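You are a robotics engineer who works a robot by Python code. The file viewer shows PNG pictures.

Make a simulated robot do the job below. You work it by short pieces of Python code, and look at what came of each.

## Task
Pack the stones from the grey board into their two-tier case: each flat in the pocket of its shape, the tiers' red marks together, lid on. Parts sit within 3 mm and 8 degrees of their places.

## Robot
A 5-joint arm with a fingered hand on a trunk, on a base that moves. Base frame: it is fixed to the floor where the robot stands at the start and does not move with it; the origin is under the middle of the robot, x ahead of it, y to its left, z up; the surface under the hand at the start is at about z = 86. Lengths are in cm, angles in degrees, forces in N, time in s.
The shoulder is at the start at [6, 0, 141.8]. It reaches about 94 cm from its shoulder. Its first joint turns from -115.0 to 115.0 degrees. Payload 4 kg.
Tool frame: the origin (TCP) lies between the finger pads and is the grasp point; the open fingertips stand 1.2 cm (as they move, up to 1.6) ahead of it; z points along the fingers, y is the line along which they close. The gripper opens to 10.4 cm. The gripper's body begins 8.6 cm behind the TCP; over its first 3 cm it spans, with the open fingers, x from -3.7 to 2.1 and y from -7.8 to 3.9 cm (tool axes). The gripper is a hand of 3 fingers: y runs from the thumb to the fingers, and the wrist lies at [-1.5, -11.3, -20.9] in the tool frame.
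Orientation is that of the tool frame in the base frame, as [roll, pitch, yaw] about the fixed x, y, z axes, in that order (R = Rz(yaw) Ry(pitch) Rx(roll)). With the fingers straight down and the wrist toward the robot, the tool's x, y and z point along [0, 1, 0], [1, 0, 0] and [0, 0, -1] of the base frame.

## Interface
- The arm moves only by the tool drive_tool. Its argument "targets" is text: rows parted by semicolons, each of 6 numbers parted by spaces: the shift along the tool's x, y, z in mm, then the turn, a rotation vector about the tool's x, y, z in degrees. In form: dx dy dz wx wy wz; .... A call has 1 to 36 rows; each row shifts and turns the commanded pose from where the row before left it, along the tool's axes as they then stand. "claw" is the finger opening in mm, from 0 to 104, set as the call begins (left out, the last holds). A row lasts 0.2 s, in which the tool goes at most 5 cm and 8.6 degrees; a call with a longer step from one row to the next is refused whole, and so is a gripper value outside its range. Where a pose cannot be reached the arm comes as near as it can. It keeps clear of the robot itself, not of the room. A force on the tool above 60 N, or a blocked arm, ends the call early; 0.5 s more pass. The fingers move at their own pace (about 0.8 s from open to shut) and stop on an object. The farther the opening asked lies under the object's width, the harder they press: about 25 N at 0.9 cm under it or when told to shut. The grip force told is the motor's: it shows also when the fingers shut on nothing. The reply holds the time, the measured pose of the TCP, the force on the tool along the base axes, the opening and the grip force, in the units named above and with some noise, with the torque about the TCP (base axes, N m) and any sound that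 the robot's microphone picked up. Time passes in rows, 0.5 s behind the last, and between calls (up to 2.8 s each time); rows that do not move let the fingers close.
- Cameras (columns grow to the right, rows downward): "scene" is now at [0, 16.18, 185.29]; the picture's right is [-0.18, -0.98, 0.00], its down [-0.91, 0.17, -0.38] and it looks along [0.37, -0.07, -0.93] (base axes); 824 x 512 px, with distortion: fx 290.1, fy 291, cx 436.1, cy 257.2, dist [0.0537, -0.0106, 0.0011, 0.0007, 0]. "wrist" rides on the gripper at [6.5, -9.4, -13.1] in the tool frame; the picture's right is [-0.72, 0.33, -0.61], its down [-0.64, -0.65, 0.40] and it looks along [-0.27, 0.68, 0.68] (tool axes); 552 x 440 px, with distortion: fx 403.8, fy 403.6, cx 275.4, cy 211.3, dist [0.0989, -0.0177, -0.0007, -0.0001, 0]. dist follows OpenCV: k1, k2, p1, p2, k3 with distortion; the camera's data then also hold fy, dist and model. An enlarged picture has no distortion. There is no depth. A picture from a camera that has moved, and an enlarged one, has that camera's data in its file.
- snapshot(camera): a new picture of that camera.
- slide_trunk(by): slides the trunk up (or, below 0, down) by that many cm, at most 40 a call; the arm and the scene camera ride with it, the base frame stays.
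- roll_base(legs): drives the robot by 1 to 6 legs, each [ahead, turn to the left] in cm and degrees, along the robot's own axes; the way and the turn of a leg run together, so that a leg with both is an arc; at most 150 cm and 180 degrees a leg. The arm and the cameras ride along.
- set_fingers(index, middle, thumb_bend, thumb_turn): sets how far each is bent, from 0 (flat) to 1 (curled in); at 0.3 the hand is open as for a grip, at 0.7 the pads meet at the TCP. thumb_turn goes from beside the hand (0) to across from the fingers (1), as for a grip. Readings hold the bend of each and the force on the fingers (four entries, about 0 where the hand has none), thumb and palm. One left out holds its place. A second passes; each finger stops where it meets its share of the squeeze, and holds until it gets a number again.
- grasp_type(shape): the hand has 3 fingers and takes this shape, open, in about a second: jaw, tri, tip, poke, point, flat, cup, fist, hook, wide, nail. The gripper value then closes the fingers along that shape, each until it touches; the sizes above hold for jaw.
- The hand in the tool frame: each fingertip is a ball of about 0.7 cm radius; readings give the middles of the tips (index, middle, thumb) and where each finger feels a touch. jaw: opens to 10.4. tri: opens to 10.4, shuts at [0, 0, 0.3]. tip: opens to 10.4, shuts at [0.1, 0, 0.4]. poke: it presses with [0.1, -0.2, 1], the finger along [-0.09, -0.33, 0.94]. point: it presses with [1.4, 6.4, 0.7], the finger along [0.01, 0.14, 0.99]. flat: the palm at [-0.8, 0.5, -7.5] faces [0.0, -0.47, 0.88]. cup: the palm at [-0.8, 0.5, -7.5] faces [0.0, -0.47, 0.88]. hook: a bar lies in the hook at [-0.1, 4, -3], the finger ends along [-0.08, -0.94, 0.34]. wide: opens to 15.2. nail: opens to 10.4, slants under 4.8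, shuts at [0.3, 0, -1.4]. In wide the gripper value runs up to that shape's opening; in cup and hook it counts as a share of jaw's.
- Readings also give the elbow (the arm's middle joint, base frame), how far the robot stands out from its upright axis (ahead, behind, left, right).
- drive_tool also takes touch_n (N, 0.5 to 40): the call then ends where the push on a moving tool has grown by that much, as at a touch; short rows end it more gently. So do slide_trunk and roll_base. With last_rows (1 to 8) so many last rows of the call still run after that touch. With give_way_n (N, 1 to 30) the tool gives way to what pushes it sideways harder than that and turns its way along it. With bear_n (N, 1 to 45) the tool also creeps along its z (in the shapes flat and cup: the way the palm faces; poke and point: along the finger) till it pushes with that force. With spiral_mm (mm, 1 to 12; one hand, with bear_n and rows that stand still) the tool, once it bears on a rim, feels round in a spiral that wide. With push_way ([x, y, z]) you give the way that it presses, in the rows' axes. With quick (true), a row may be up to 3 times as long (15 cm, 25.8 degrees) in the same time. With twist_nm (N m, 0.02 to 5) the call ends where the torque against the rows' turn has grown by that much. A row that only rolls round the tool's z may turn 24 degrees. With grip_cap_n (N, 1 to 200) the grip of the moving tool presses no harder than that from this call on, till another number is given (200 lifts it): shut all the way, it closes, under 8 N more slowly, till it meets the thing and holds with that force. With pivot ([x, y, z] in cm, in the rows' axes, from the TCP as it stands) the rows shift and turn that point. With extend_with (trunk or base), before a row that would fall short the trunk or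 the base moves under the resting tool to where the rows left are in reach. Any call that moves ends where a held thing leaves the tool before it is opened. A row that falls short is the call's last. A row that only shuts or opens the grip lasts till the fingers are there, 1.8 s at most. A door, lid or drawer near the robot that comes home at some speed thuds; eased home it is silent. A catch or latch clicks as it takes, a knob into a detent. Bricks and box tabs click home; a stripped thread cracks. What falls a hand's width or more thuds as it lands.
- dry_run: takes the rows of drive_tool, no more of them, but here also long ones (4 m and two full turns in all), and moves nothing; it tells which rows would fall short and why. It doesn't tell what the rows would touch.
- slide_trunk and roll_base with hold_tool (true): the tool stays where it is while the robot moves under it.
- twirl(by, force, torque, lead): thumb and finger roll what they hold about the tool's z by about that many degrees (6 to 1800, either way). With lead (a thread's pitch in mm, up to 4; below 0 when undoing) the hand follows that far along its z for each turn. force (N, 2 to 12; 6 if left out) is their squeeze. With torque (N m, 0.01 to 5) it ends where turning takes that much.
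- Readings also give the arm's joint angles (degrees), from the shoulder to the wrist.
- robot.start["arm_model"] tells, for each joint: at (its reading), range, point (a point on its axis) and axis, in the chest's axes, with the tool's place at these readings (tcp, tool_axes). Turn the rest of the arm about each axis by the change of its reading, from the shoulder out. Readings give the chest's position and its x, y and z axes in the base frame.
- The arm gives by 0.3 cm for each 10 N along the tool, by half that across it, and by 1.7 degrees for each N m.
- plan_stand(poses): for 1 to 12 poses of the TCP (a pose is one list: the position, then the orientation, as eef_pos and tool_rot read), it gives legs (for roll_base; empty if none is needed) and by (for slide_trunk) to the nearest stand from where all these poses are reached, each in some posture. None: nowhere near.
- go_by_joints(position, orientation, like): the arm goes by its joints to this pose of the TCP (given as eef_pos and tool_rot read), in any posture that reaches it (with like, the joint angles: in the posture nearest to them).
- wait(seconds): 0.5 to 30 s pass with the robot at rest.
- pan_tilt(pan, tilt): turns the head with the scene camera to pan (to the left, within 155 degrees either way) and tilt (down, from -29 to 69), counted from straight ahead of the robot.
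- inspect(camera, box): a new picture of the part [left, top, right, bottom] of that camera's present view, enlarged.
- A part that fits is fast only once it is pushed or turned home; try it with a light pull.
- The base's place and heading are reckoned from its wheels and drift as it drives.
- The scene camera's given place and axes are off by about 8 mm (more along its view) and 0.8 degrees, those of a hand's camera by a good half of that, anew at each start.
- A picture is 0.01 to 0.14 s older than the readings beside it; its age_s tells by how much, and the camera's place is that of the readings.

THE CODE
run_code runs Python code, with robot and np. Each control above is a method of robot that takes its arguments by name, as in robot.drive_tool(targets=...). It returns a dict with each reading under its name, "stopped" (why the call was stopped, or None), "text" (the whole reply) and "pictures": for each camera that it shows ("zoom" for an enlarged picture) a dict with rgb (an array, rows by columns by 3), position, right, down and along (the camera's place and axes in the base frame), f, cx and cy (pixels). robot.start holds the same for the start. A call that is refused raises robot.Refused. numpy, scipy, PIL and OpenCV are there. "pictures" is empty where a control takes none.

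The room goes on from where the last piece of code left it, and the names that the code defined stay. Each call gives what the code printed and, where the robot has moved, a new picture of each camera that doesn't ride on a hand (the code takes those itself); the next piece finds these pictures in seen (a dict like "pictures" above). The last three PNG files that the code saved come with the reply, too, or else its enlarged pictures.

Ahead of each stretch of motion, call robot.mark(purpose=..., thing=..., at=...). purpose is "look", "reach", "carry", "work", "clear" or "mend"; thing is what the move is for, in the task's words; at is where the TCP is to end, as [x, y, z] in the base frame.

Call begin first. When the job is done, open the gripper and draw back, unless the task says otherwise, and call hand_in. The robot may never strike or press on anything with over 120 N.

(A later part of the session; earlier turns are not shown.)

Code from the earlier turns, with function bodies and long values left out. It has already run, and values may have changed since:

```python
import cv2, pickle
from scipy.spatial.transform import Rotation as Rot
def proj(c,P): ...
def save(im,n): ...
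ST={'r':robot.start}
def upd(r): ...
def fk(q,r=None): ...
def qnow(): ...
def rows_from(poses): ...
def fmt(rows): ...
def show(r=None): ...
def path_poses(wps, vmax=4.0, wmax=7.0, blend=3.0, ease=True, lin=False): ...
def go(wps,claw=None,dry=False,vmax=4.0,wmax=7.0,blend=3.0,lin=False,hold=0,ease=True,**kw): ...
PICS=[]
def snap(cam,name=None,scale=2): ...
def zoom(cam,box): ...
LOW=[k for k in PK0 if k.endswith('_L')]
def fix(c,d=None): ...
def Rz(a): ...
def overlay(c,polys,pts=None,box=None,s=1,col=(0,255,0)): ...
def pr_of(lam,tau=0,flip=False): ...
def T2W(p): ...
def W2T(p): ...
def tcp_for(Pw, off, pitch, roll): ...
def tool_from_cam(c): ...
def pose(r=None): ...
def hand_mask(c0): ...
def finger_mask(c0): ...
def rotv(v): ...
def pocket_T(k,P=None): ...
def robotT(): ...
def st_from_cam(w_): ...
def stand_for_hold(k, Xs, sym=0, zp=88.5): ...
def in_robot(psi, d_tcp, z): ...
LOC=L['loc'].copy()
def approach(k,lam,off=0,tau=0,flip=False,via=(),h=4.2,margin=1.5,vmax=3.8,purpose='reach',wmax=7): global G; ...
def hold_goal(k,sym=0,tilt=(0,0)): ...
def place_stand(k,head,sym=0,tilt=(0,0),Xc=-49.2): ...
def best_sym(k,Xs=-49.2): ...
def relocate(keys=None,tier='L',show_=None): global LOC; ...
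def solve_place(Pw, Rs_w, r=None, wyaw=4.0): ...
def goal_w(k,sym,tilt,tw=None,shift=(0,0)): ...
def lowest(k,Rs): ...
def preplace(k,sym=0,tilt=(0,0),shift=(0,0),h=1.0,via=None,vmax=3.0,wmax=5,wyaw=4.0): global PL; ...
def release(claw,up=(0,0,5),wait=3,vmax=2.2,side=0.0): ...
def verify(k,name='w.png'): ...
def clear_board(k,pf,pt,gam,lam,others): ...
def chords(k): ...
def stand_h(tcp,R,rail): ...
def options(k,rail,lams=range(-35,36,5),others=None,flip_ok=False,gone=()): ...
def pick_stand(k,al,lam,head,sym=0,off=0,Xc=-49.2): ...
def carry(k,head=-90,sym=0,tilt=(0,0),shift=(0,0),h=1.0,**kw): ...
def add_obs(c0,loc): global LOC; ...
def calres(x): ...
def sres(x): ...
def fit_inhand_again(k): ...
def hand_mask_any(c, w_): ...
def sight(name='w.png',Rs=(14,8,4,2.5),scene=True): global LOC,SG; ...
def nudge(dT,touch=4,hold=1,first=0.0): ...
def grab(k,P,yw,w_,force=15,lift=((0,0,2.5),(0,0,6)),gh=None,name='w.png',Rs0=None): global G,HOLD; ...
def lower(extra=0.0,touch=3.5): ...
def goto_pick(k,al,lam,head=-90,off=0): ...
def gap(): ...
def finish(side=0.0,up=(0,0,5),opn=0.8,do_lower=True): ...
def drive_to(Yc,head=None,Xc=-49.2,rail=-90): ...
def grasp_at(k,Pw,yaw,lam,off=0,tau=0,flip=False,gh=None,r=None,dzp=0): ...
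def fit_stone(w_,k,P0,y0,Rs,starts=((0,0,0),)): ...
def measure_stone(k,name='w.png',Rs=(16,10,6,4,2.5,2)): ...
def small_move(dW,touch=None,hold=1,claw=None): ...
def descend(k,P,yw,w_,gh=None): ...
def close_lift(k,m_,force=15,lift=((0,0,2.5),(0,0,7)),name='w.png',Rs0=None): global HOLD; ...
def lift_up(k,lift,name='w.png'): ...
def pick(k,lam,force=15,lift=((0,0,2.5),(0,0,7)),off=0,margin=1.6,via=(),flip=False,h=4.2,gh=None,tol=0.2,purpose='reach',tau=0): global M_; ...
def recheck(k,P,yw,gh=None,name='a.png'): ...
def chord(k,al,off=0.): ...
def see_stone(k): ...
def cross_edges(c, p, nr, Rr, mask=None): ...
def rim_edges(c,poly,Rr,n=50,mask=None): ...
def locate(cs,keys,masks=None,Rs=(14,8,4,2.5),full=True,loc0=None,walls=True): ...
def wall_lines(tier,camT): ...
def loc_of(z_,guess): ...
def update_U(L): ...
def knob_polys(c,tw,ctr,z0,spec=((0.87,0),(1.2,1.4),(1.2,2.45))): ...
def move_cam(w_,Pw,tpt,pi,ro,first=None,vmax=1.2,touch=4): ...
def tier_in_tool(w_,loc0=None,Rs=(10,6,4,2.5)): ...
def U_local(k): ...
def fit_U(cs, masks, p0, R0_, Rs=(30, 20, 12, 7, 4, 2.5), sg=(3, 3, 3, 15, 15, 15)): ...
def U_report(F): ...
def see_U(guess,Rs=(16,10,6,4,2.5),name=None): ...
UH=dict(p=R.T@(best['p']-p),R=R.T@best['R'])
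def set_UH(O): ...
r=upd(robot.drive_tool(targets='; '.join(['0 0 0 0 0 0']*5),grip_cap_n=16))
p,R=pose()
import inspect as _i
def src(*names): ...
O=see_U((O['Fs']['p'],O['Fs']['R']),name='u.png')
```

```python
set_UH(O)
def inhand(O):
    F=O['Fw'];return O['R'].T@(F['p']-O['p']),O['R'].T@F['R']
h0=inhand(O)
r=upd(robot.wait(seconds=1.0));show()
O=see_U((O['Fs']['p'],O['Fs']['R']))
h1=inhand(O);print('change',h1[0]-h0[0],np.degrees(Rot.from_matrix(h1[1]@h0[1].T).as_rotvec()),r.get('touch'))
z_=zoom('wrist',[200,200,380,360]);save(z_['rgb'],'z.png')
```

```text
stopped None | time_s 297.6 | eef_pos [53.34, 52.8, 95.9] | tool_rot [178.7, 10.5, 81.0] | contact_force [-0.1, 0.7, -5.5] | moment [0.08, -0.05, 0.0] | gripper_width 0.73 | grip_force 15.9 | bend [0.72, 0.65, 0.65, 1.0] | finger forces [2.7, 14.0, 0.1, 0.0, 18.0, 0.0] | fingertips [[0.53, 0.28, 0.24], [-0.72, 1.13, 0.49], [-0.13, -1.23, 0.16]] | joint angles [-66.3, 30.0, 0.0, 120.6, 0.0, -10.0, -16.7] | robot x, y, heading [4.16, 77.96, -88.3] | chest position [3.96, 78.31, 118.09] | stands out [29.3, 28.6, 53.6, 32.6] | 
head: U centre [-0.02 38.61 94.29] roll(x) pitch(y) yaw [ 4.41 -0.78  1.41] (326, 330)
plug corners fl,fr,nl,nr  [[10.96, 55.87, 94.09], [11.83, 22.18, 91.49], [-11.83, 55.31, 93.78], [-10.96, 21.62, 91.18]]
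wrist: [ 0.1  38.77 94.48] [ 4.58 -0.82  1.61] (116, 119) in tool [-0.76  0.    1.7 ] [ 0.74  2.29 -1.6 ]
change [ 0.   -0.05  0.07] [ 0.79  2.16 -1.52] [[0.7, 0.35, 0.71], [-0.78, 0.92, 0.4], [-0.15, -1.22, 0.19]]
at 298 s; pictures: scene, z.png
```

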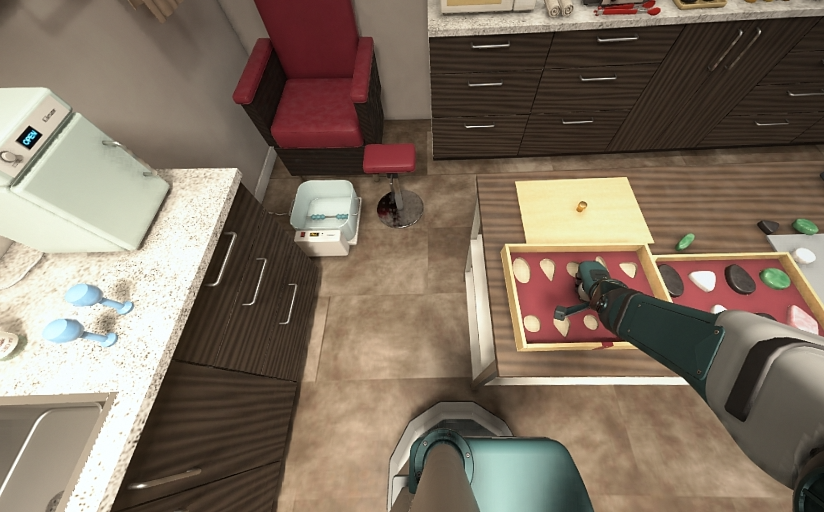

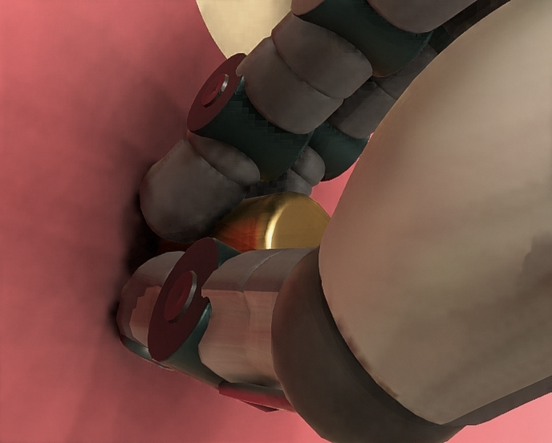

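```python
ids=[(c['id'],c['cam'],c['state']['time_s'],c['rgb'].shape) for c in PICS[-40:]]
print(ids)
tiles=[]
for c in PICS:
    if c['cam']=='wrist' and 283<=c['state']['time_s']<=291:
        cf=fix(c);uv=proj(cf,np.array([53.21,52.09,88.85]));f=c['f'];d=np.linalg.norm(cf['position']-[53.21,52.09,88.85]);h=int(2.8*f/d)
        l,t_=int(uv[0]-h),int(uv[1]-h)
        if l<-h or t_<-h: continue
        im=cv2.copyMakeBorder(c['rgb'],h,h,h,h,cv2.BORDER_CONSTANT)[t_+h:t_+3*h,l+h:l+3*h]
        if im.size: tiles.append(cv2.resize(im,(420,420),interpolation=cv2.INTER_CUBIC));print(c['id'],c['state']['time_s'],f,d)
while len(tiles)%4: tiles.append(np.zeros((420,420,3),np.uint8))
save(np.vstack([np.hstack(tiles[i:i+4]) for i in range(0,len(tiles),4)]),'k.png')
```

```text
[(255, 'wrist', 269.5, (440, 552, 3)), (256, 'scene', 269.5, (512, 824, 3)), (257, 'scene', 269.5, (511, 824, 3)), (258, 'wrist', 269.5, (440, 552, 3)), (259, 'wrist', 270.8, (440, 552, 3)), (260, 'scene', 270.8, (512, 824, 3)), (261, 'scene', 270.8, (511, 824, 3)), (262, 'wrist', 273.5, (440, 552, 3)), (263, 'scene', 283.1, (512, 824, 3)), (264, 'scene', 283.1, (511, 824, 3)), (265, 'scene', 283.1, (512, 824, 3)), (266, 'scene', 283.1, (511, 824, 3)), (267, 'scene', 283.1, (511, 824, 3)), (268, 'scene', 283.1, (511, 824, 3)), (269, 'scene', 283.1, (511, 824, 3)), (270, 'scene', 283.1, (512, 824, 3)), (271, 'scene', 283.1, (511, 824, 3)), (272, 'wrist', 284.4, (440, 552, 3)), (273, 'wrist', 286.3, (440, 552, 3)), (274, 'wrist', 288.9, (440, 552, 3)), (275, 'wrist', 290.8, (440, 552, 3)), (276, 'scene', 290.8, (512, 824, 3)), (277, 'scene', 290.8, (511, 824, 3)), (278, 'wrist', 293.2, (440, 552, 3)), (279, 'scene', 293.2, (512, 824, 3)), (280, 'scene', 293.2, (511, 824, 3)), (281, 'wrist', 295.5, (440, 552, 3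)), (282, 'scene', 295.5, (512, 824, 3)), (283, 'scene', 295.5, (511, 824, 3)), (284, 'wrist', 296.6, (440, 552, 3)), (285, 'scene', 296.6, (512, 824, 3)), (286, 'scene', 296.6, (511, 824, 3)), (287, 'scene', 296.6, (512, 824, 3)), (288, 'wrist', 296.6, (440, 552, 3)), (289, 'scene', 296.6, (512, 824, 3)), (290, 'scene', 296.6, (511, 824, 3)), (291, 'wrist', 297.6, (440, 552, 3)), (292, 'scene', 297.6, (512, 824, 3)), (293, 'scene', 297.6, (511, 824, 3)), (294, 'wrist', 297.6, (443, 552, 3))]
272 284.4 403.8 20.849027674669237
273 286.3 403.8 17.794772699173695
274 288.9 403.8 17.764101631818708
275 290.8 403.8 18.81834995402329
at 298 s; pictures: k.png
```

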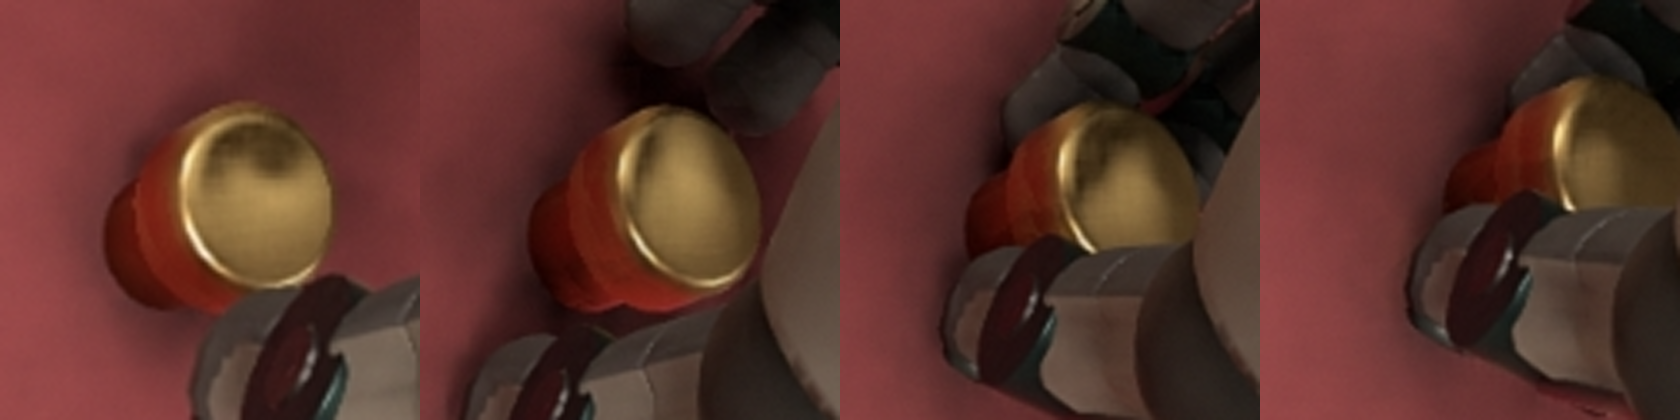

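```python
p,R=pose();q=qnow()
robot.mark(purpose='mend',thing='upper tier',at=[float(p[0]),float(p[1]),float(p[2]-6.85)])
Rq=fk(q)[1]
rows=[np.r_[Rq.T@np.array([0,0,-d*10]),0,0,0] for d in (1.2,2.0,1.5,0.9,0.6,0.4,0.25)]
r=upd(robot.drive_tool(targets=fmt(rows)));show();print([l for l in r['text'].split('\n') if 'sound' in l or 'touch' in l])
O=see_U((T2W([0,38.7,87.49]),Rz(LOC[2]+2)),name='u.png')
save(O['w']['rgb'],'w.png')
```

```text
stopped stopped in row 4: the held thing left the tool; the commanded pose is now the measured one | time_s 298.8 | eef_pos [53.24, 52.58, 92.67] | tool_rot [178.7, 10.7, 81.1] | contact_force [-0.8, 0.3, 0.1] | moment [0.01, -0.03, -0.04] | gripper_width 0.0 | grip_force 11.0 | bend [0.69, 0.71, 0.7, 1.0] | finger forces [0.0, 0.0, 0.0, 0.0, 0.0, 0.0] | fingertips [[0.65, 0.42, 0.52], [-1.12, 0.23, 0.49], [-0.1, -0.77, 0.28]] | joint angles [-66.1, 34.8, 0.0, 120.2, 0.0, -14.5, -16.9] | robot x, y, heading [4.16, 77.96, -88.3] | chest position [3.91, 78.32, 118.09] | stands out [29.5, 28.6, 52.9, 32.6] | 
[]
head: U centre [-1.87 37.64 87.43] roll(x) pitch(y) yaw [-0.15  0.17 -7.66] (334, 340)
plug corners fl,fr,nl,nr  [[11.68, 52.87, 85.7], [7.17, 19.37, 85.78], [-10.92, 55.91, 85.76], [-15.43, 22.41, 85.85]]
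wrist: [-1.81 37.74 87.58] [ 0.2   0.18 -7.49] (130, 132) in tool [-1.24 -1.71  5.35] [ 2.61 -2.18  7.23]
at 299 s; pictures: scene, u.png, w.png
```

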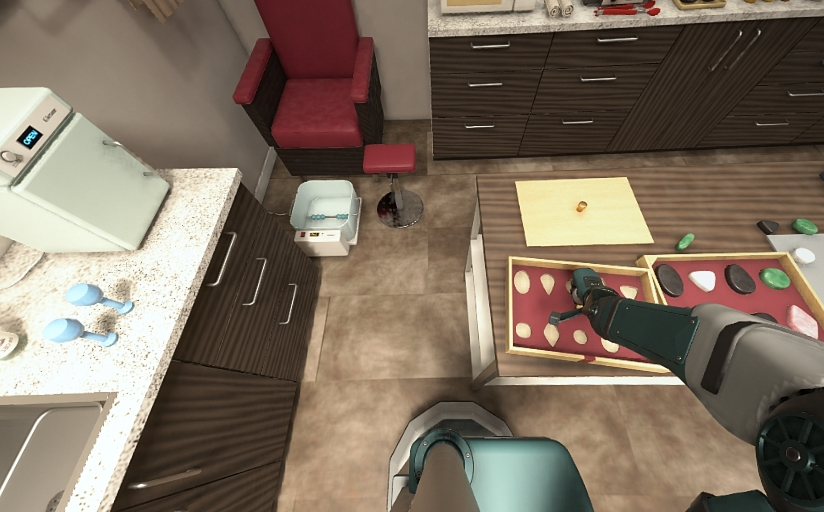

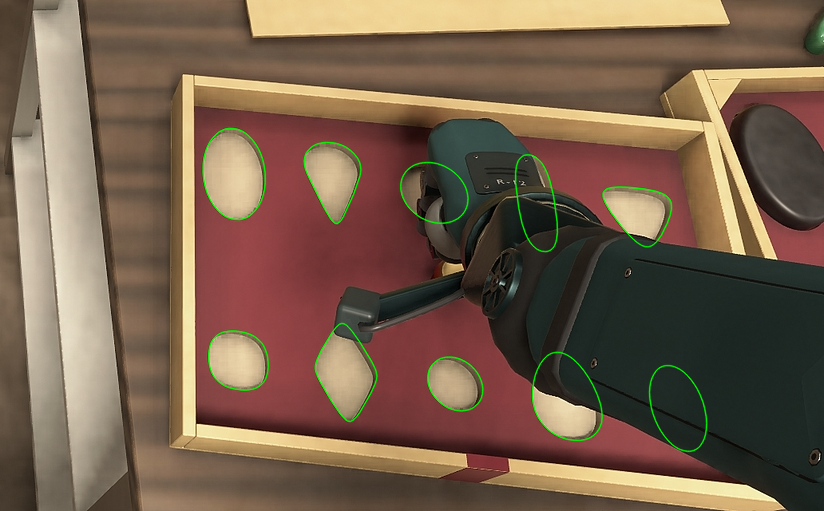

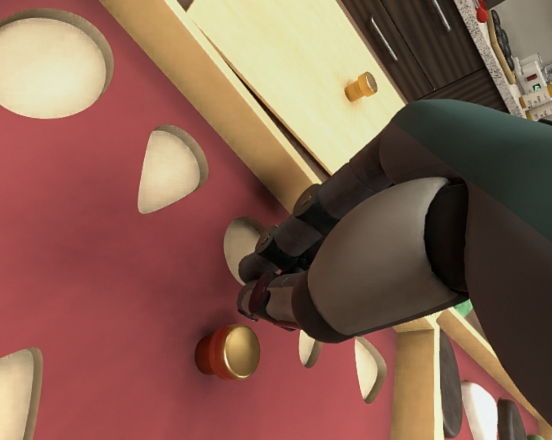

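```python
S=snap('scene');z_=fix(zoom('scene',[620,215,823,385]))
outl=lambda hx,hy,z:np.array([[hx,hy,z],[hx,-hy,z],[-hx,-hy,z],[-hx,hy,z]])
def dens(P,n=20): return np.concatenate([np.linspace(a_,b_,n,endpoint=False) for a_,b_ in zip(P,np.roll(P,-1,0))])
im=overlay(z_,[proj(z_,T2W(dens(outl(12.35,17.875,89.92))))]+[proj(z_,T2W(pocket_T(k))) for k in LOW],s=1.8)
save(im,'l.png')
# compare with the picture before the fall
a_=[c for c in PICS if c['cam']=='scene' and c['rgb'].shape[0]==512 and abs(c['state']['time_s']-283.1)<.1][-1]
cr=lambda c:cv2.resize(c['rgb'][200:380,600:824],None,fx=4,fy=4,interpolation=cv2.INTER_CUBIC)
save(np.hstack([cr(a_),cr(S)]),'cmp.png');print(ST['r']['text'])
```

```text
time_s: 298.8
eef_pos: [53.24, 52.58, 92.67]
tool_rot: [178.7, 10.7, 81.1]
contact_force: [-0.8, 0.3, 0.1]
moment: [0.01, -0.03, -0.04]
gripper_width: 0.0
grip_force: 11.0
shape: jaw
bend: [0.69, 0.71, 0.7, 1.0]
finger forces: [0.0, 0.0, 0.0, 0.0, 0.0, 0.0]
fingertips: [[0.65, 0.42, 0.52], [-1.12, 0.23, 0.49], [-0.1, -0.77, 0.28]]
joint angles: [-66.1, 34.8, 0.0, 120.2, 0.0, -14.5, -16.9]
elbow: [24.71, 63.98, 143.81]
joints allow a turn about the tool's z of: [0.0, 0.0]
trunk travel left (down, up): [-69.3, 29.7]
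robot x, y, heading: [4.16, 77.96, -88.3]
stands out: [29.5, 28.6, 52.9, 32.6]
chest position: [3.91, 78.32, 118.09]
chest axes: [[0.0302, -0.9995, -0.0001], [0.9995, 0.0302, -0.0001], [0.0001, -0.0001, 1.0]]
head pan, tilt: [90.1, 62.1]
stopped in row 4: the held thing left the tool; the commanded pose is now the measured one
at 299 s; pictures: l.png, cmp.png
```

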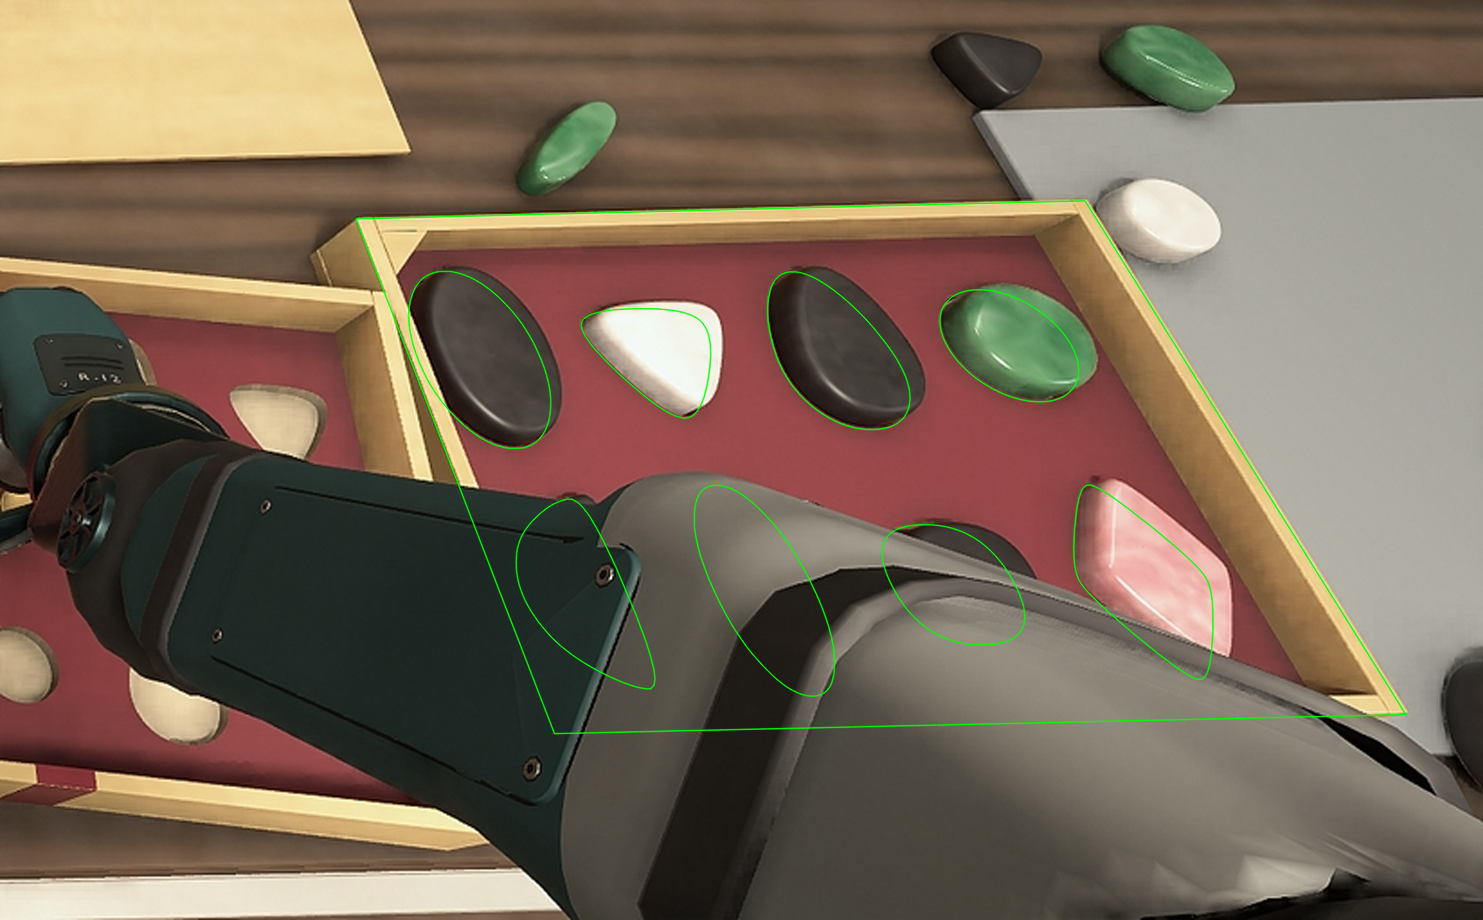

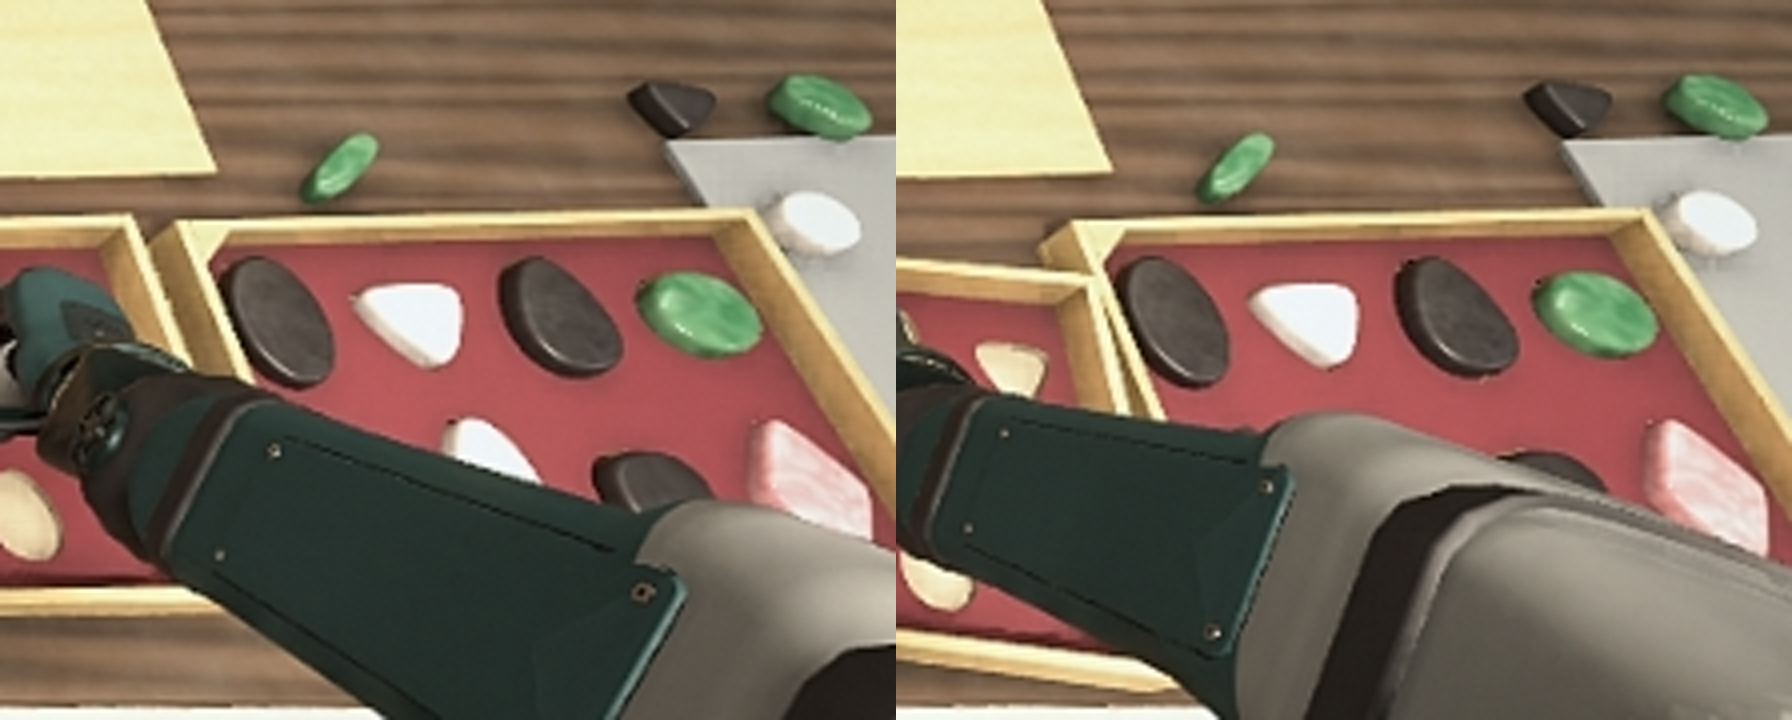

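```python
for i,guess in ((273,None),(274,None),(275,None)):
    w_=PICS[i];p,R=tool_from_cam(w_);g=T2W([0.01,38.94,87.49+(1.3 if i==275 else 0)])
    F=fit_U([fix(w_)],[hand_mask(w_)|finger_mask(w_)],g,Rz(LOC[2]+.35),Rs=(20,12,7,4,2.5))
    Rin=R.T@F['R'];pin=R.T@(F['p']-p)
    print(i,'lining in tool',pin,'knob at 1.4:',pin+Rin[:,2]*1.4,'tilt',Rot.from_matrix(Rz(-LOC[2])@F['R']).as_euler('xyz',degrees=True),F['n'],w_['state']['fingertips'])
for i in (278,281,284,291):
    w_=PICS[i];p,R=tool_from_cam(w_);best=None
    for rx in (-5,0,5,10):
      for yw in (-8,0,8):
        F=fit_U([fix(w_)],[hand_mask(w_)|finger_mask(w_)],p+R@[-.6,0,1.65],Rz(LOC[2])@rotv([rx,0,0])@Rz(yw),Rs=(25,12,7,4,2.5))
        if F and (best is None or F['n'][0]>best['n'][0]): best=F
    F=best;Rin=R.T@F['R'];pin=R.T@(F['p']-p)
    print(i,'lining in tool',pin,'knob at 1.4:',pin+Rin[:,2]*1.4,'up',Rin[:,2],'tilt',Rot.from_matrix(Rz(-LOC[2])@F['R']).as_euler('xyz',degrees=True),F['n'],w_['state']['fingertips'])
print(pr_of(0,0))
```

```text
273 lining in tool [-0.2  -0.12  1.75] knob at 1.4: [-0.2  -0.13  0.35] tilt [-0.15 -0.19  0.51] (140, 140) [[0.61, 2.88, 0.4], [-1.07, 3.02, 0.47], [0.0, -2.98, 0.32]]
274 lining in tool [-0.19 -0.    1.5 ] knob at 1.4: [-0.2  -0.01  0.1 ] tilt [ 0.22 -0.33 -0.18] (145, 146) [[0.58, 1.06, 0.33], [-1.12, 0.84, 0.45], [0.0, -1.52, 0.25]]
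275 lining in tool [-0.19 -0.    1.47] knob at 1.4: [-0.3   0.01  0.07] tilt [  4.59  -0.37 -12.25] (120, 123) [[0.05, 1.07, 0.29], [-1.14, 0.7, 0.33], [0.08, -1.52, 0.22]]
278 lining in tool [-0.65  0.27  1.55] knob at 1.4: [-0.91  0.3   0.18] up [-0.19  0.02 -0.98] tilt [ 6.   -1.11 -3.37] (126, 127) [[0.6, 0.38, 0.24], [-1.4, 1.16, 0.65], [-0.01, -1.08, 0.27]]
281 lining in tool [-0.7   0.14  1.57] knob at 1.4: [-0.99  0.15  0.2 ] up [-0.21  0.   -0.98] tilt [ 1.37 -1.29  0.46] (120, 122) [[0.45, 0.32, 0.2], [-1.2, 1.19, 0.56], [-0.01, -1.08, 0.27]]
284 lining in tool [-0.76  0.05  1.63] knob at 1.4: [-1.08  0.06  0.27] up [-0.23  0.   -0.97] tilt [ 2.26 -1.38  0.26] (117, 118) [[0.58, 0.28, 0.17], [-1.09, 1.09, 0.43], [-0.13, -1.23, 0.16]]
291 lining in tool [-0.76  0.    1.7 ] knob at 1.4: [-1.13  0.04  0.35] up [-0.26  0.02 -0.96] tilt [ 4.58 -0.82  1.61] (116, 119) [[0.53, 0.28, 0.24], [-0.72, 1.13, 0.49], [-0.13, -1.23, 0.16]]
(np.float64(53.0023789162865), np.float64(0.002607671219260457), np.float64(-0.004057656795299534))
at 299 s; pictures: none, as the robot has not moved
```

```python
O=see_U((O['Fs']['p'],O['Fs']['R']))
p,R=pose();dcam=p-O['p']
Pl=O['Fw']['p'].copy()+dcam*0
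print('lining',Pl,'pose-cam',dcam)
Pl[2]=87.49+0.08
pi,ro,_=pr_of(0,0)
KOFF=np.array([-0.18,0.0,1.58])
tp,Rg,qq,e=tcp_for(Pl,KOFF,pi,ro);print(tp,qq,e)
robot.mark(purpose='mend',thing='upper tier',at=[float(v) for v in tp])
r=go([(tp+[0,0,3.0],pi,ro),(tp,pi,ro)],claw=40,vmax=1.3,wmax=6,blend=1.0,lin=True,hold=1);show()
O=see_U((O['Fs']['p'],O['Fs']['R']));save(O['w']['rgb'],'w.png')
```

```text
head: U centre [-1.87 37.64 87.42] roll(x) pitch(y) yaw [-0.18  0.18 -7.66] (334, 335)
plug corners fl,fr,nl,nr  [[11.67, 52.86, 85.67], [7.17, 19.36, 85.78], [-10.92, 55.9, 85.74], [-15.43, 22.4, 85.85]]
wrist: [-1.81 37.74 87.58] [ 0.2   0.18 -7.49] (130, 132) in tool [-1.24 -1.71  5.35] [ 2.61 -2.18  7.23]
lining [51.33 50.71 87.58] pose-cam [-0.02 -0.08  0.03]
[51.41 50.87 89.15] [-62.21  39.53   0.   119.64   0.   -16.17   0.  ] 2.9724135207732e-14
stopped None | time_s 300.7 | eef_pos [51.31, 50.89, 89.04] | tool_rot [-179.9, 0.0, 64.0] | contact_force [-0.7, -0.5, -0.2] | moment [0.0, -0.02, 0.01] | gripper_width 3.84 | grip_force 0.0 | bend [0.55, 0.54, 0.55, 1.0] | finger forces [0.0, 0.0, 0.0, 0.0, 0.1, 0.0] | fingertips [[0.58, 2.69, 0.4], [-1.08, 2.61, 0.35], [0.06, -2.8, 0.31]] | joint angles [-62.3, 39.4, 0.0, 119.9, 0.0, -16.3, 0.0] | robot x, y, heading [4.16, 77.96, -88.3] | chest position [3.93, 78.33, 118.09] | stands out [33.5, 28.6, 52.1, 32.6] | 
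head: U centre [-1.97 37.67 87.5 ] roll(x) pitch(y) yaw [-0.16  0.13 -7.66] (363, 366)
plug corners fl,fr,nl,nr  [[11.57, 52.9, 85.76], [7.07, 19.4, 85.86], [-11.02, 55.94, 85.81], [-15.53, 22.44, 85.91]]
wrist: [-1.84 37.8  87.5 ] [-0.23 -0.19 -7.48] (129, 130) in tool [-0.15  0.07  1.55] [ -1.69 -13.05  -9.65]
at 301 s; pictures: scene, w.png
```

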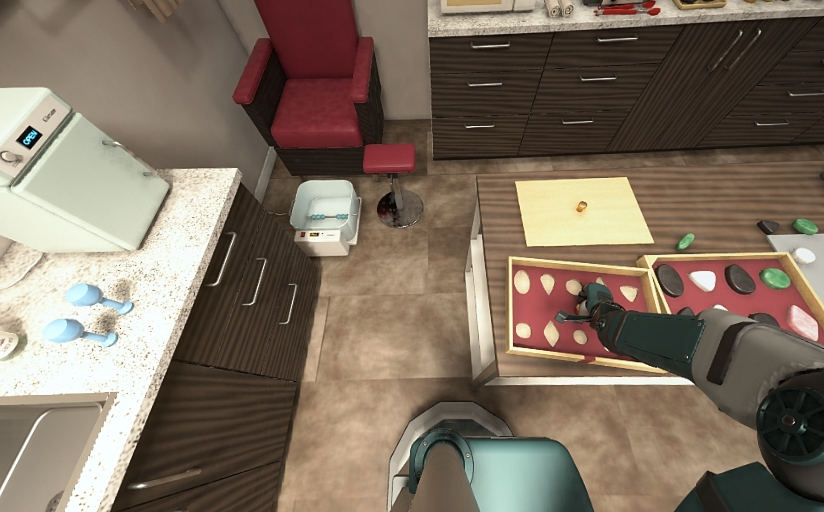

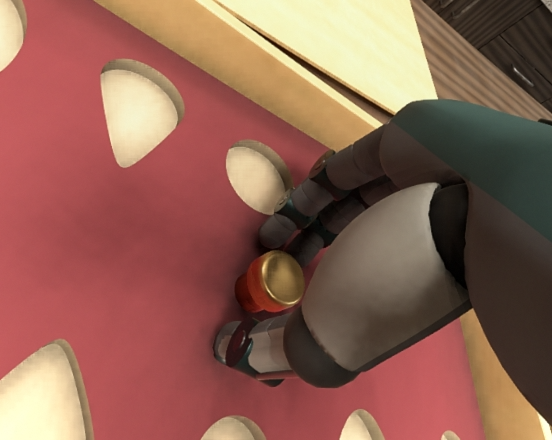

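```python
r=upd(robot.set_fingers(index=0.678,middle=0.686,thumb_bend=0.668));show();print(r['text'])
O=see_U((O['Fs']['p'],O['Fs']['R']));z_=zoom('wrist',[180,180,380,380]);save(z_['rgb'],'z.png')
```

```text
stopped None | time_s 301.9 | eef_pos [51.16, 50.97, 89.1] | tool_rot [179.9, 0.2, 64.0] | contact_force [-2.5, 2.2, 2.1] | moment [-0.07, -0.05, 0.02] | gripper_width 1.4 | grip_force 9.3 | bend [0.62, 0.63, 0.67, 1.0] | finger forces [4.4, 5.1, 0.1, 0.0, 9.3, 0.0] | fingertips [[0.65, 1.44, 0.48], [-1.12, 1.4, 0.63], [0.1, -1.29, 0.36]] | joint angles [-62.2, 39.2, 0.0, 120.2, 0.0, -16.5, -0.1] | robot x, y, heading [4.16, 77.96, -88.3] | chest position [3.89, 78.35, 118.09] | stands out [32.9, 28.6, 50.9, 32.6] | 
time_s: 301.9
eef_pos: [51.16, 50.97, 89.1]
tool_rot: [179.9, 0.2, 64.0]
contact_force: [-2.5, 2.2, 2.1]
mean force: [-1.07, 0.67, 2.3]
moment: [-0.07, -0.05, 0.02]
gripper_width: 1.4
grip_force: 9.3
shape: fingers
bend: [0.62, 0.63, 0.67, 1.0]
finger forces: [4.4, 5.1, 0.1, 0.0, 9.3, 0.0]
fingertips: [[0.65, 1.44, 0.48], [-1.12, 1.4, 0.63], [0.1, -1.29, 0.36]]
touch: [[0.49, 1.25, -0.02], [-0.69, 1.17, 1.19], [0.08, -0.88, -0.06]]
joint angles: [-62.2, 39.2, 0.0, 120.2, 0.0, -16.5, -0.1]
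elbow: [25.72, 61.56, 142.05]
trunk travel left (down, up): [-69.3, 29.7]
robot x, y, heading: [4.16, 77.96, -88.3]
stands out: [32.9, 28.6, 50.9, 32.6]
chest position: [3.89, 78.35, 118.09]
chest axes: [[0.0303, -0.9995, 0.0002], [0.9995, 0.0303, 0.0001], [-0.0001, 0.0002, 1.0]]
head pan, tilt: [90.1, 62.0]
head: U centre [-1.77 37.52 87.5 ] roll(x) pitch(y) yaw [-0.14  0.13 -7.92] (362, 365)
plug corners fl,fr,nl,nr  [[11.84, 52.69, 85.78], [7.19, 19.21, 85.86], [-10.74, 55.83, 85.83], [-15.39, 22.35, 85.91]]
wrist: [-1.7  37.67 87.56] [-0.07 -0.04 -7.73] (144, 145) in tool [-0.13  0.37  1.63] [ -1.31 -12.93  -9.31]
at 302 s; pictures: scene, z.png
```

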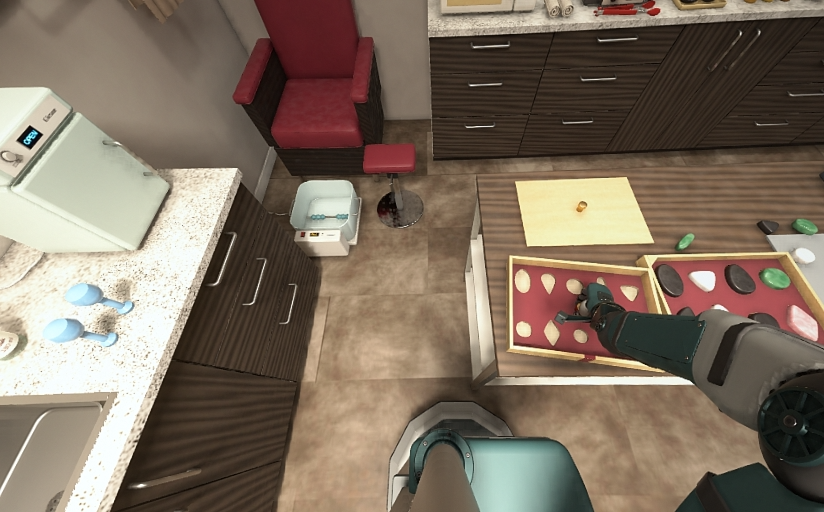

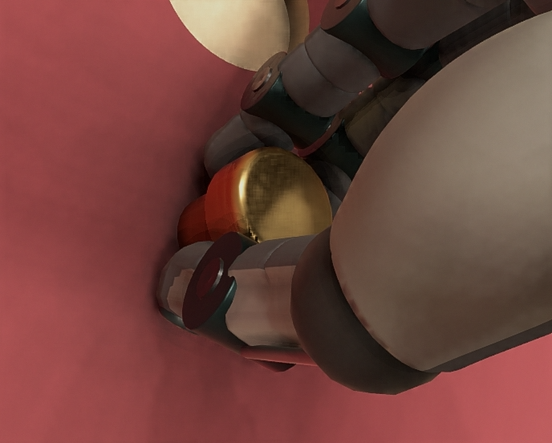

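```python
p,R=pose();q=qnow()
dW=Rz(LOC[2])@np.array([0,0.4,1.2])
robot.mark(purpose='carry',thing='upper tier',at=[float(v) for v in T2W([0,0,92.7])])
Rq=fk(q)[1]
rows=[np.r_[Rq.T@(Rz(LOC[2])@np.array(d))*10,0,0,0] for d in ([0,0,.25],[0,0.1,.35],[0,.15,.35],[0,.15,.25])]
r=upd(robot.drive_tool(targets=fmt(rows)));show()
O=see_U((O['Fs']['p']+[0,0,1],O['Fs']['R']));h0=inhand(O)
r=upd(robot.wait(seconds=1.5));show();print(r.get('mean force'),r.get('touch'))
O=see_U((O['Fs']['p'],O['Fs']['R']));h1=inhand(O);print('change',h1[0]-h0[0],np.degrees(Rot.from_matrix(h1[1]@h0[1].T).as_rotvec()))
z_=zoom('wrist',[180,180,380,380]);save(z_['rgb'],'z.png')
```

```text
stopped None | time_s 303.2 | eef_pos [51.31, 51.16, 90.42] | tool_rot [179.9, -0.1, 64.1] | contact_force [-0.5, 1.1, -0.9] | moment [-0.01, -0.02, -0.03] | gripper_width 1.61 | grip_force 5.7 | bend [0.66, 0.62, 0.62, 1.0] | finger forces [1.4, 3.8, 0.0, 0.0, 6.4, 0.0] | fingertips [[0.72, 1.25, 0.48], [-1.01, 1.36, 0.82], [-0.19, -1.84, 0.24]] | joint angles [-62.6, 37.3, 0.0, 120.6, 0.0, -15.0, 0.3] | robot x, y, heading [4.16, 77.96, -88.3] | chest position [3.91, 78.33, 118.1] | stands out [32.5, 28.6, 50.8, 32.6] | 
head: U centre [-2.19 37.77 87.5 ] roll(x) pitch(y) yaw [-0.16  0.13 -5.38] (365, 367)
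plug corners fl,fr,nl,nr  [[10.74, 53.52, 85.77], [7.57, 19.87, 85.86], [-11.96, 55.66, 85.82], [-15.13, 22.01, 85.91]]
wrist: [-2.08 37.98 87.58] [-0.13 -0.09 -5.25] (129, 130) in tool [-0.46 -0.13  2.84] [ -1.8  -13.17 -11.76]
stopped None | time_s 304.7 | eef_pos [51.31, 51.17, 90.46] | tool_rot [179.9, -0.1, 64.1] | contact_force [-0.8, -0.1, 1.2] | moment [-0.03, -0.01, -0.01] | gripper_width 1.53 | grip_force 6.9 | bend [0.67, 0.62, 0.63, 1.0] | finger forces [2.0, 5.0, 0.0, 0.0, 7.1, 0.0] | fingertips [[0.74, 1.08, 0.38], [-1.11, 1.28, 0.91], [-0.19, -1.84, 0.24]] | joint angles [-62.6, 37.2, 0.0, 120.7, 0.0, -14.9, 0.3] | robot x, y, heading [4.16, 77.96, -88.3] | chest position [3.91, 78.33, 118.09] | stands out [32.4, 28.6, 50.8, 32.6] | 
[-0.57, 0.26, 0.37] [[0.27, 0.71, 0.5], [-0.91, 1.0, 0.91], [-0.3, -1.4, 0.39]]
head: U centre [-2.17 37.75 87.48] roll(x) pitch(y) yaw [-0.16  0.13 -5.39] (365, 367)
plug corners fl,fr,nl,nr  [[10.76, 53.5, 85.75], [7.59, 19.85, 85.84], [-11.94, 55.64, 85.8], [-15.11, 21.99, 85.9]]
wrist: [-2.03 37.96 87.54] [-0.1  -0.06 -5.24] (130, 131) in tool [-0.47 -0.07  2.92] [ -1.77 -13.13 -11.73]
change [-0.    0.06  0.08] [0.03 0.04 0.03]
at 305 s; pictures: scene, z.png
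```

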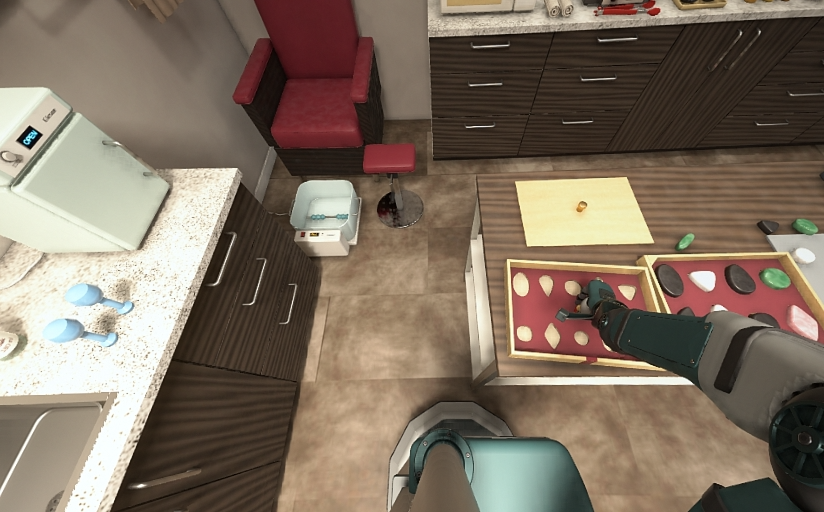

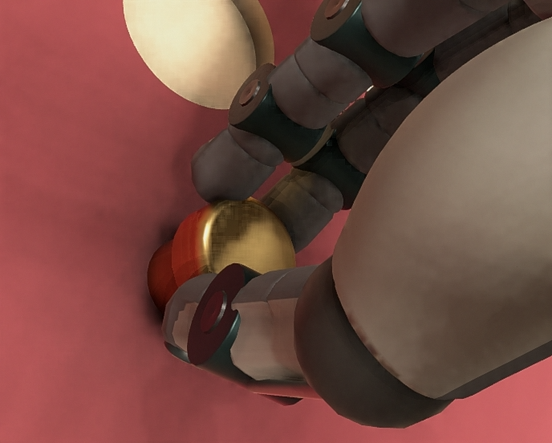

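```python
Pl=O['Fw']['p'].copy();Pl[2]=87.54
pi,ro,_=pr_of(0,0)
KOFF=np.array([0.05,-0.03,1.64])
tp,Rg,qq,e=tcp_for(Pl,KOFF,pi,ro);p,R=pose();print(tp,tp-p)
robot.mark(purpose='mend',thing='upper tier',at=[float(v) for v in tp])
ps,qs,e=path_poses([(tp,pi,ro)],0.5,6,0,True,True)
r=upd(robot.drive_tool(targets=fmt([np.zeros(6)]*2+rows_from(ps)+[np.zeros(6)]),claw=38));show();print([l for l in r['text'].split('\n') if 'shape' in l])
O=see_U((O['Fs']['p'],O['Fs']['R']));z_=zoom('wrist',[180,180,380,380]);save(z_['rgb'],'z.png')
```

```text
[51.11 50.86 89.18] [-0.2  -0.31 -1.28]
stopped None | time_s 307.1 | eef_pos [51.04, 51.08, 89.05] | tool_rot [179.8, 0.0, 64.1] | contact_force [0.8, 0.7, 2.4] | moment [0.01, -0.05, 0.04] | gripper_width 3.83 | grip_force 0.0 | bend [0.55, 0.55, 0.55, 1.0] | finger forces [1.7, 0.0, 0.0, 0.0, 0.5, 0.0] | fingertips [[0.57, 2.55, 0.37], [-1.05, 2.63, 0.38], [-0.02, -2.74, 0.32]] | joint angles [-62.3, 39.3, 0.0, 120.4, 0.0, -16.8, 0.0] | robot x, y, heading [4.16, 77.96, -88.3] | chest position [3.91, 78.34, 118.1] | stands out [33.3, 28.6, 51.8, 32.6] | 
['shape: jaw']
head: U centre [-2.17 37.76 87.49] roll(x) pitch(y) yaw [-0.15  0.14 -5.39] (355, 356)
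plug corners fl,fr,nl,nr  [[10.76, 53.51, 85.76], [7.58, 19.86, 85.85], [-11.94, 55.65, 85.82], [-15.12, 22.0, 85.91]]
wrist: [-2.28 37.85 87.55] [-0.15 -0.02 -5.2 ] (139, 139) in tool [-0.17  0.05  1.48] [ -1.76 -12.98 -11.85]
at 307 s; pictures: scene, z.png
```

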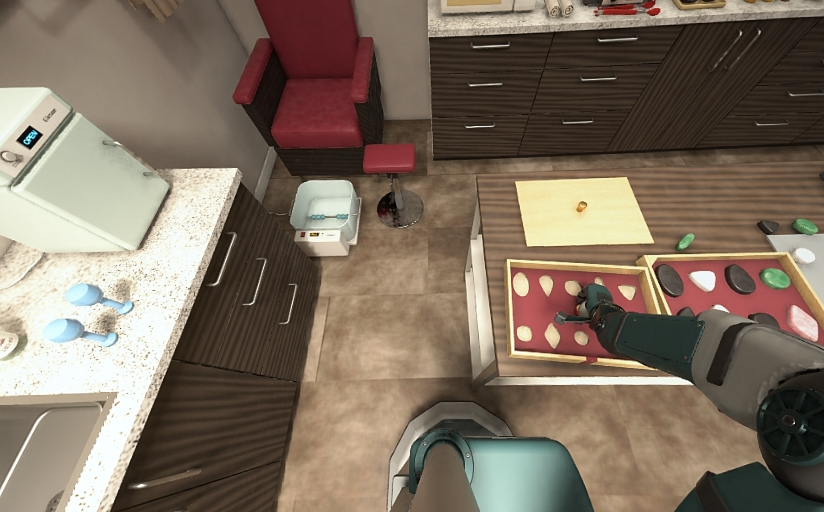

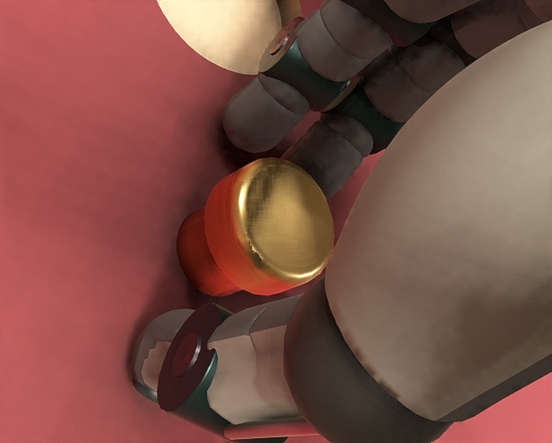

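```python
pin=inhand(O)[0];d=pin-np.array([0.06,-0.02,1.68])
r=upd(robot.drive_tool(targets=fmt([np.r_[d*10,0,0,0],np.zeros(6)])));show()
O=see_U((O['Fs']['p'],O['Fs']['R']));pin=inhand(O)[0]
if -0.03<pin[0]<0.17:
    r=upd(robot.drive_tool(targets='0 0 0 0 0 0',claw=0,grip_cap_n=18));show();print(r.get('touch'))
    O=see_U((O['Fs']['p'],O['Fs']['R']))
z_=zoom('wrist',[180,180,380,380]);save(z_['rgb'],'z.png')
```

```text
stopped None | time_s 307.9 | eef_pos [50.94, 50.84, 89.14] | tool_rot [180.0, 0.1, 63.9] | contact_force [0.3, 0.5, -0.2] | moment [0.0, 0.02, -0.01] | gripper_width 3.85 | grip_force 0.0 | bend [0.56, 0.55, 0.56, 1.0] | finger forces [0.0, 0.0, 0.0, 0.0, 0.0, 0.0] | fingertips [[0.57, 2.55, 0.37], [-1.05, 2.63, 0.38], [-0.02, -2.74, 0.32]] | joint angles [-62.0, 39.0, 0.0, 120.3, 0.0, -16.3, -0.2] | robot x, y, heading [4.16, 77.96, -88.3] | chest position [3.93, 78.32, 118.09] | stands out [33.6, 28.6, 51.8, 32.6] | 
head: U centre [-2.16 37.74 87.48] roll(x) pitch(y) yaw [-0.15  0.14 -5.38] (362, 367)
plug corners fl,fr,nl,nr  [[10.78, 53.49, 85.75], [7.6, 19.84, 85.84], [-11.92, 55.63, 85.81], [-15.1, 21.98, 85.9]]
wrist: [-2.13 37.94 87.58] [-0.17 -0.1  -5.21] (137, 137) in tool [0.08 0.01 1.69] [ -1.89 -12.86 -11.96]
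stopped None | time_s 309.2 | eef_pos [50.93, 50.76, 89.15] | tool_rot [-179.9, 0.1, 63.9] | contact_force [0.8, -0.4, 0.1] | moment [-0.01, -0.01, 0.01] | gripper_width 1.33 | grip_force 2.9 | bend [0.64, 0.68, 0.62, 1.0] | finger forces [1.0, 0.6, 0.0, 0.0, 0.1, 0.0] | fingertips [[0.59, 1.42, 0.42], [-1.08, 0.89, 0.48], [-0.04, -2.02, 0.32]] | joint angles [-62.0, 39.1, 0.0, 120.2, 0.0, -16.3, -0.2] | robot x, y, heading [4.16, 77.96, -88.3] | chest position [3.93, 78.32, 118.09] | stands out [32.9, 28.6, 50.7, 32.6] | 
[[0.52, 1.01, 0.05], [-0.81, 0.53, 0.0], None]
head: U centre [-2.18 37.76 87.5 ] roll(x) pitch(y) yaw [-0.15  0.13 -5.39] (365, 371)
plug corners fl,fr,nl,nr  [[10.76, 53.51, 85.77], [7.58, 19.86, 85.86], [-11.94, 55.65, 85.82], [-15.12, 22.0, 85.91]]
wrist: [-2.14 37.96 87.6 ] [-0.19 -0.12 -5.2 ] (135, 137) in tool [ 0.08 -0.05  1.62] [ -1.94 -12.88 -11.96]
at 309 s; pictures: scene, z.png
```

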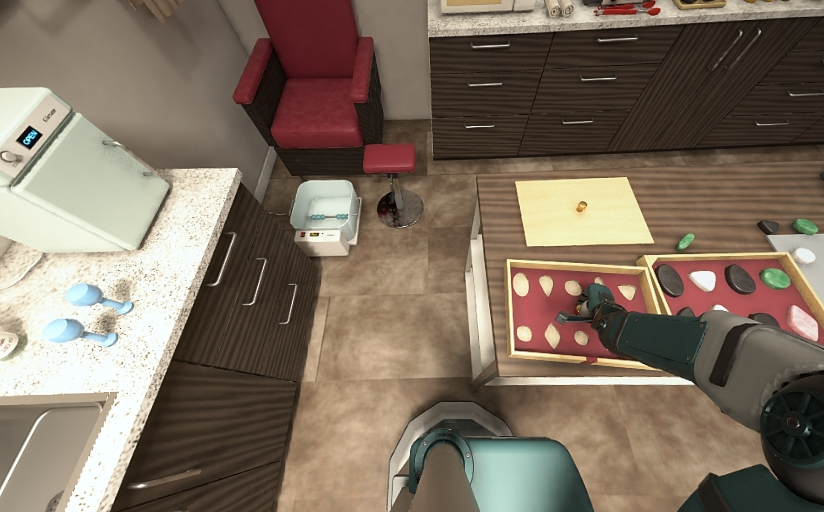

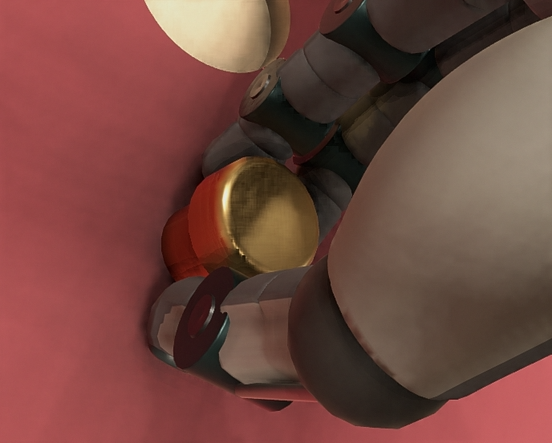

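```python
r=upd(robot.wait(seconds=0.5));show();print(r.get('mean force'),r.get('touch'))
O=see_U((O['Fs']['p'],O['Fs']['R']));z_=zoom('wrist',[180,180,380,380]);save(z_['rgb'],'z.png')
```

```text
stopped None | time_s 309.7 | eef_pos [51.07, 50.83, 89.06] | tool_rot [-179.9, 0.1, 63.9] | contact_force [-1.3, -0.2, -0.6] | moment [-0.01, -0.03, -0.01] | gripper_width 1.14 | grip_force 12.1 | bend [0.66, 0.7, 0.64, 1.0] | finger forces [11.4, 4.2, 0.0, 0.0, 14.5, 0.1] | fingertips [[0.57, 1.21, 0.37], [-1.11, 0.74, 0.31], [0.03, -1.69, 0.23]] | joint angles [-62.0, 39.3, 0.0, 120.3, 0.0, -16.5, -0.1] | robot x, y, heading [4.16, 77.96, -88.3] | chest position [3.94, 78.31, 118.08] | stands out [33.0, 28.6, 50.6, 32.6] | 
[0.38, -0.52, -0.08] [[0.55, 0.9, 0.2], [-0.81, 0.7, -0.17], [0.02, -1.36, -0.24]]
head: U centre [-2.17 37.76 87.49] roll(x) pitch(y) yaw [-0.15  0.14 -5.39] (365, 369)
plug corners fl,fr,nl,nr  [[10.76, 53.51, 85.76], [7.59, 19.86, 85.85], [-11.94, 55.65, 85.81], [-15.11, 22.0, 85.9]]
wrist: [-1.91 37.92 87.65] [-0.25 -0.23 -5.15] (141, 141) in tool [0.09 0.01 1.5 ] [ -2.   -12.88 -11.96]
at 310 s; pictures: scene, z.png
```

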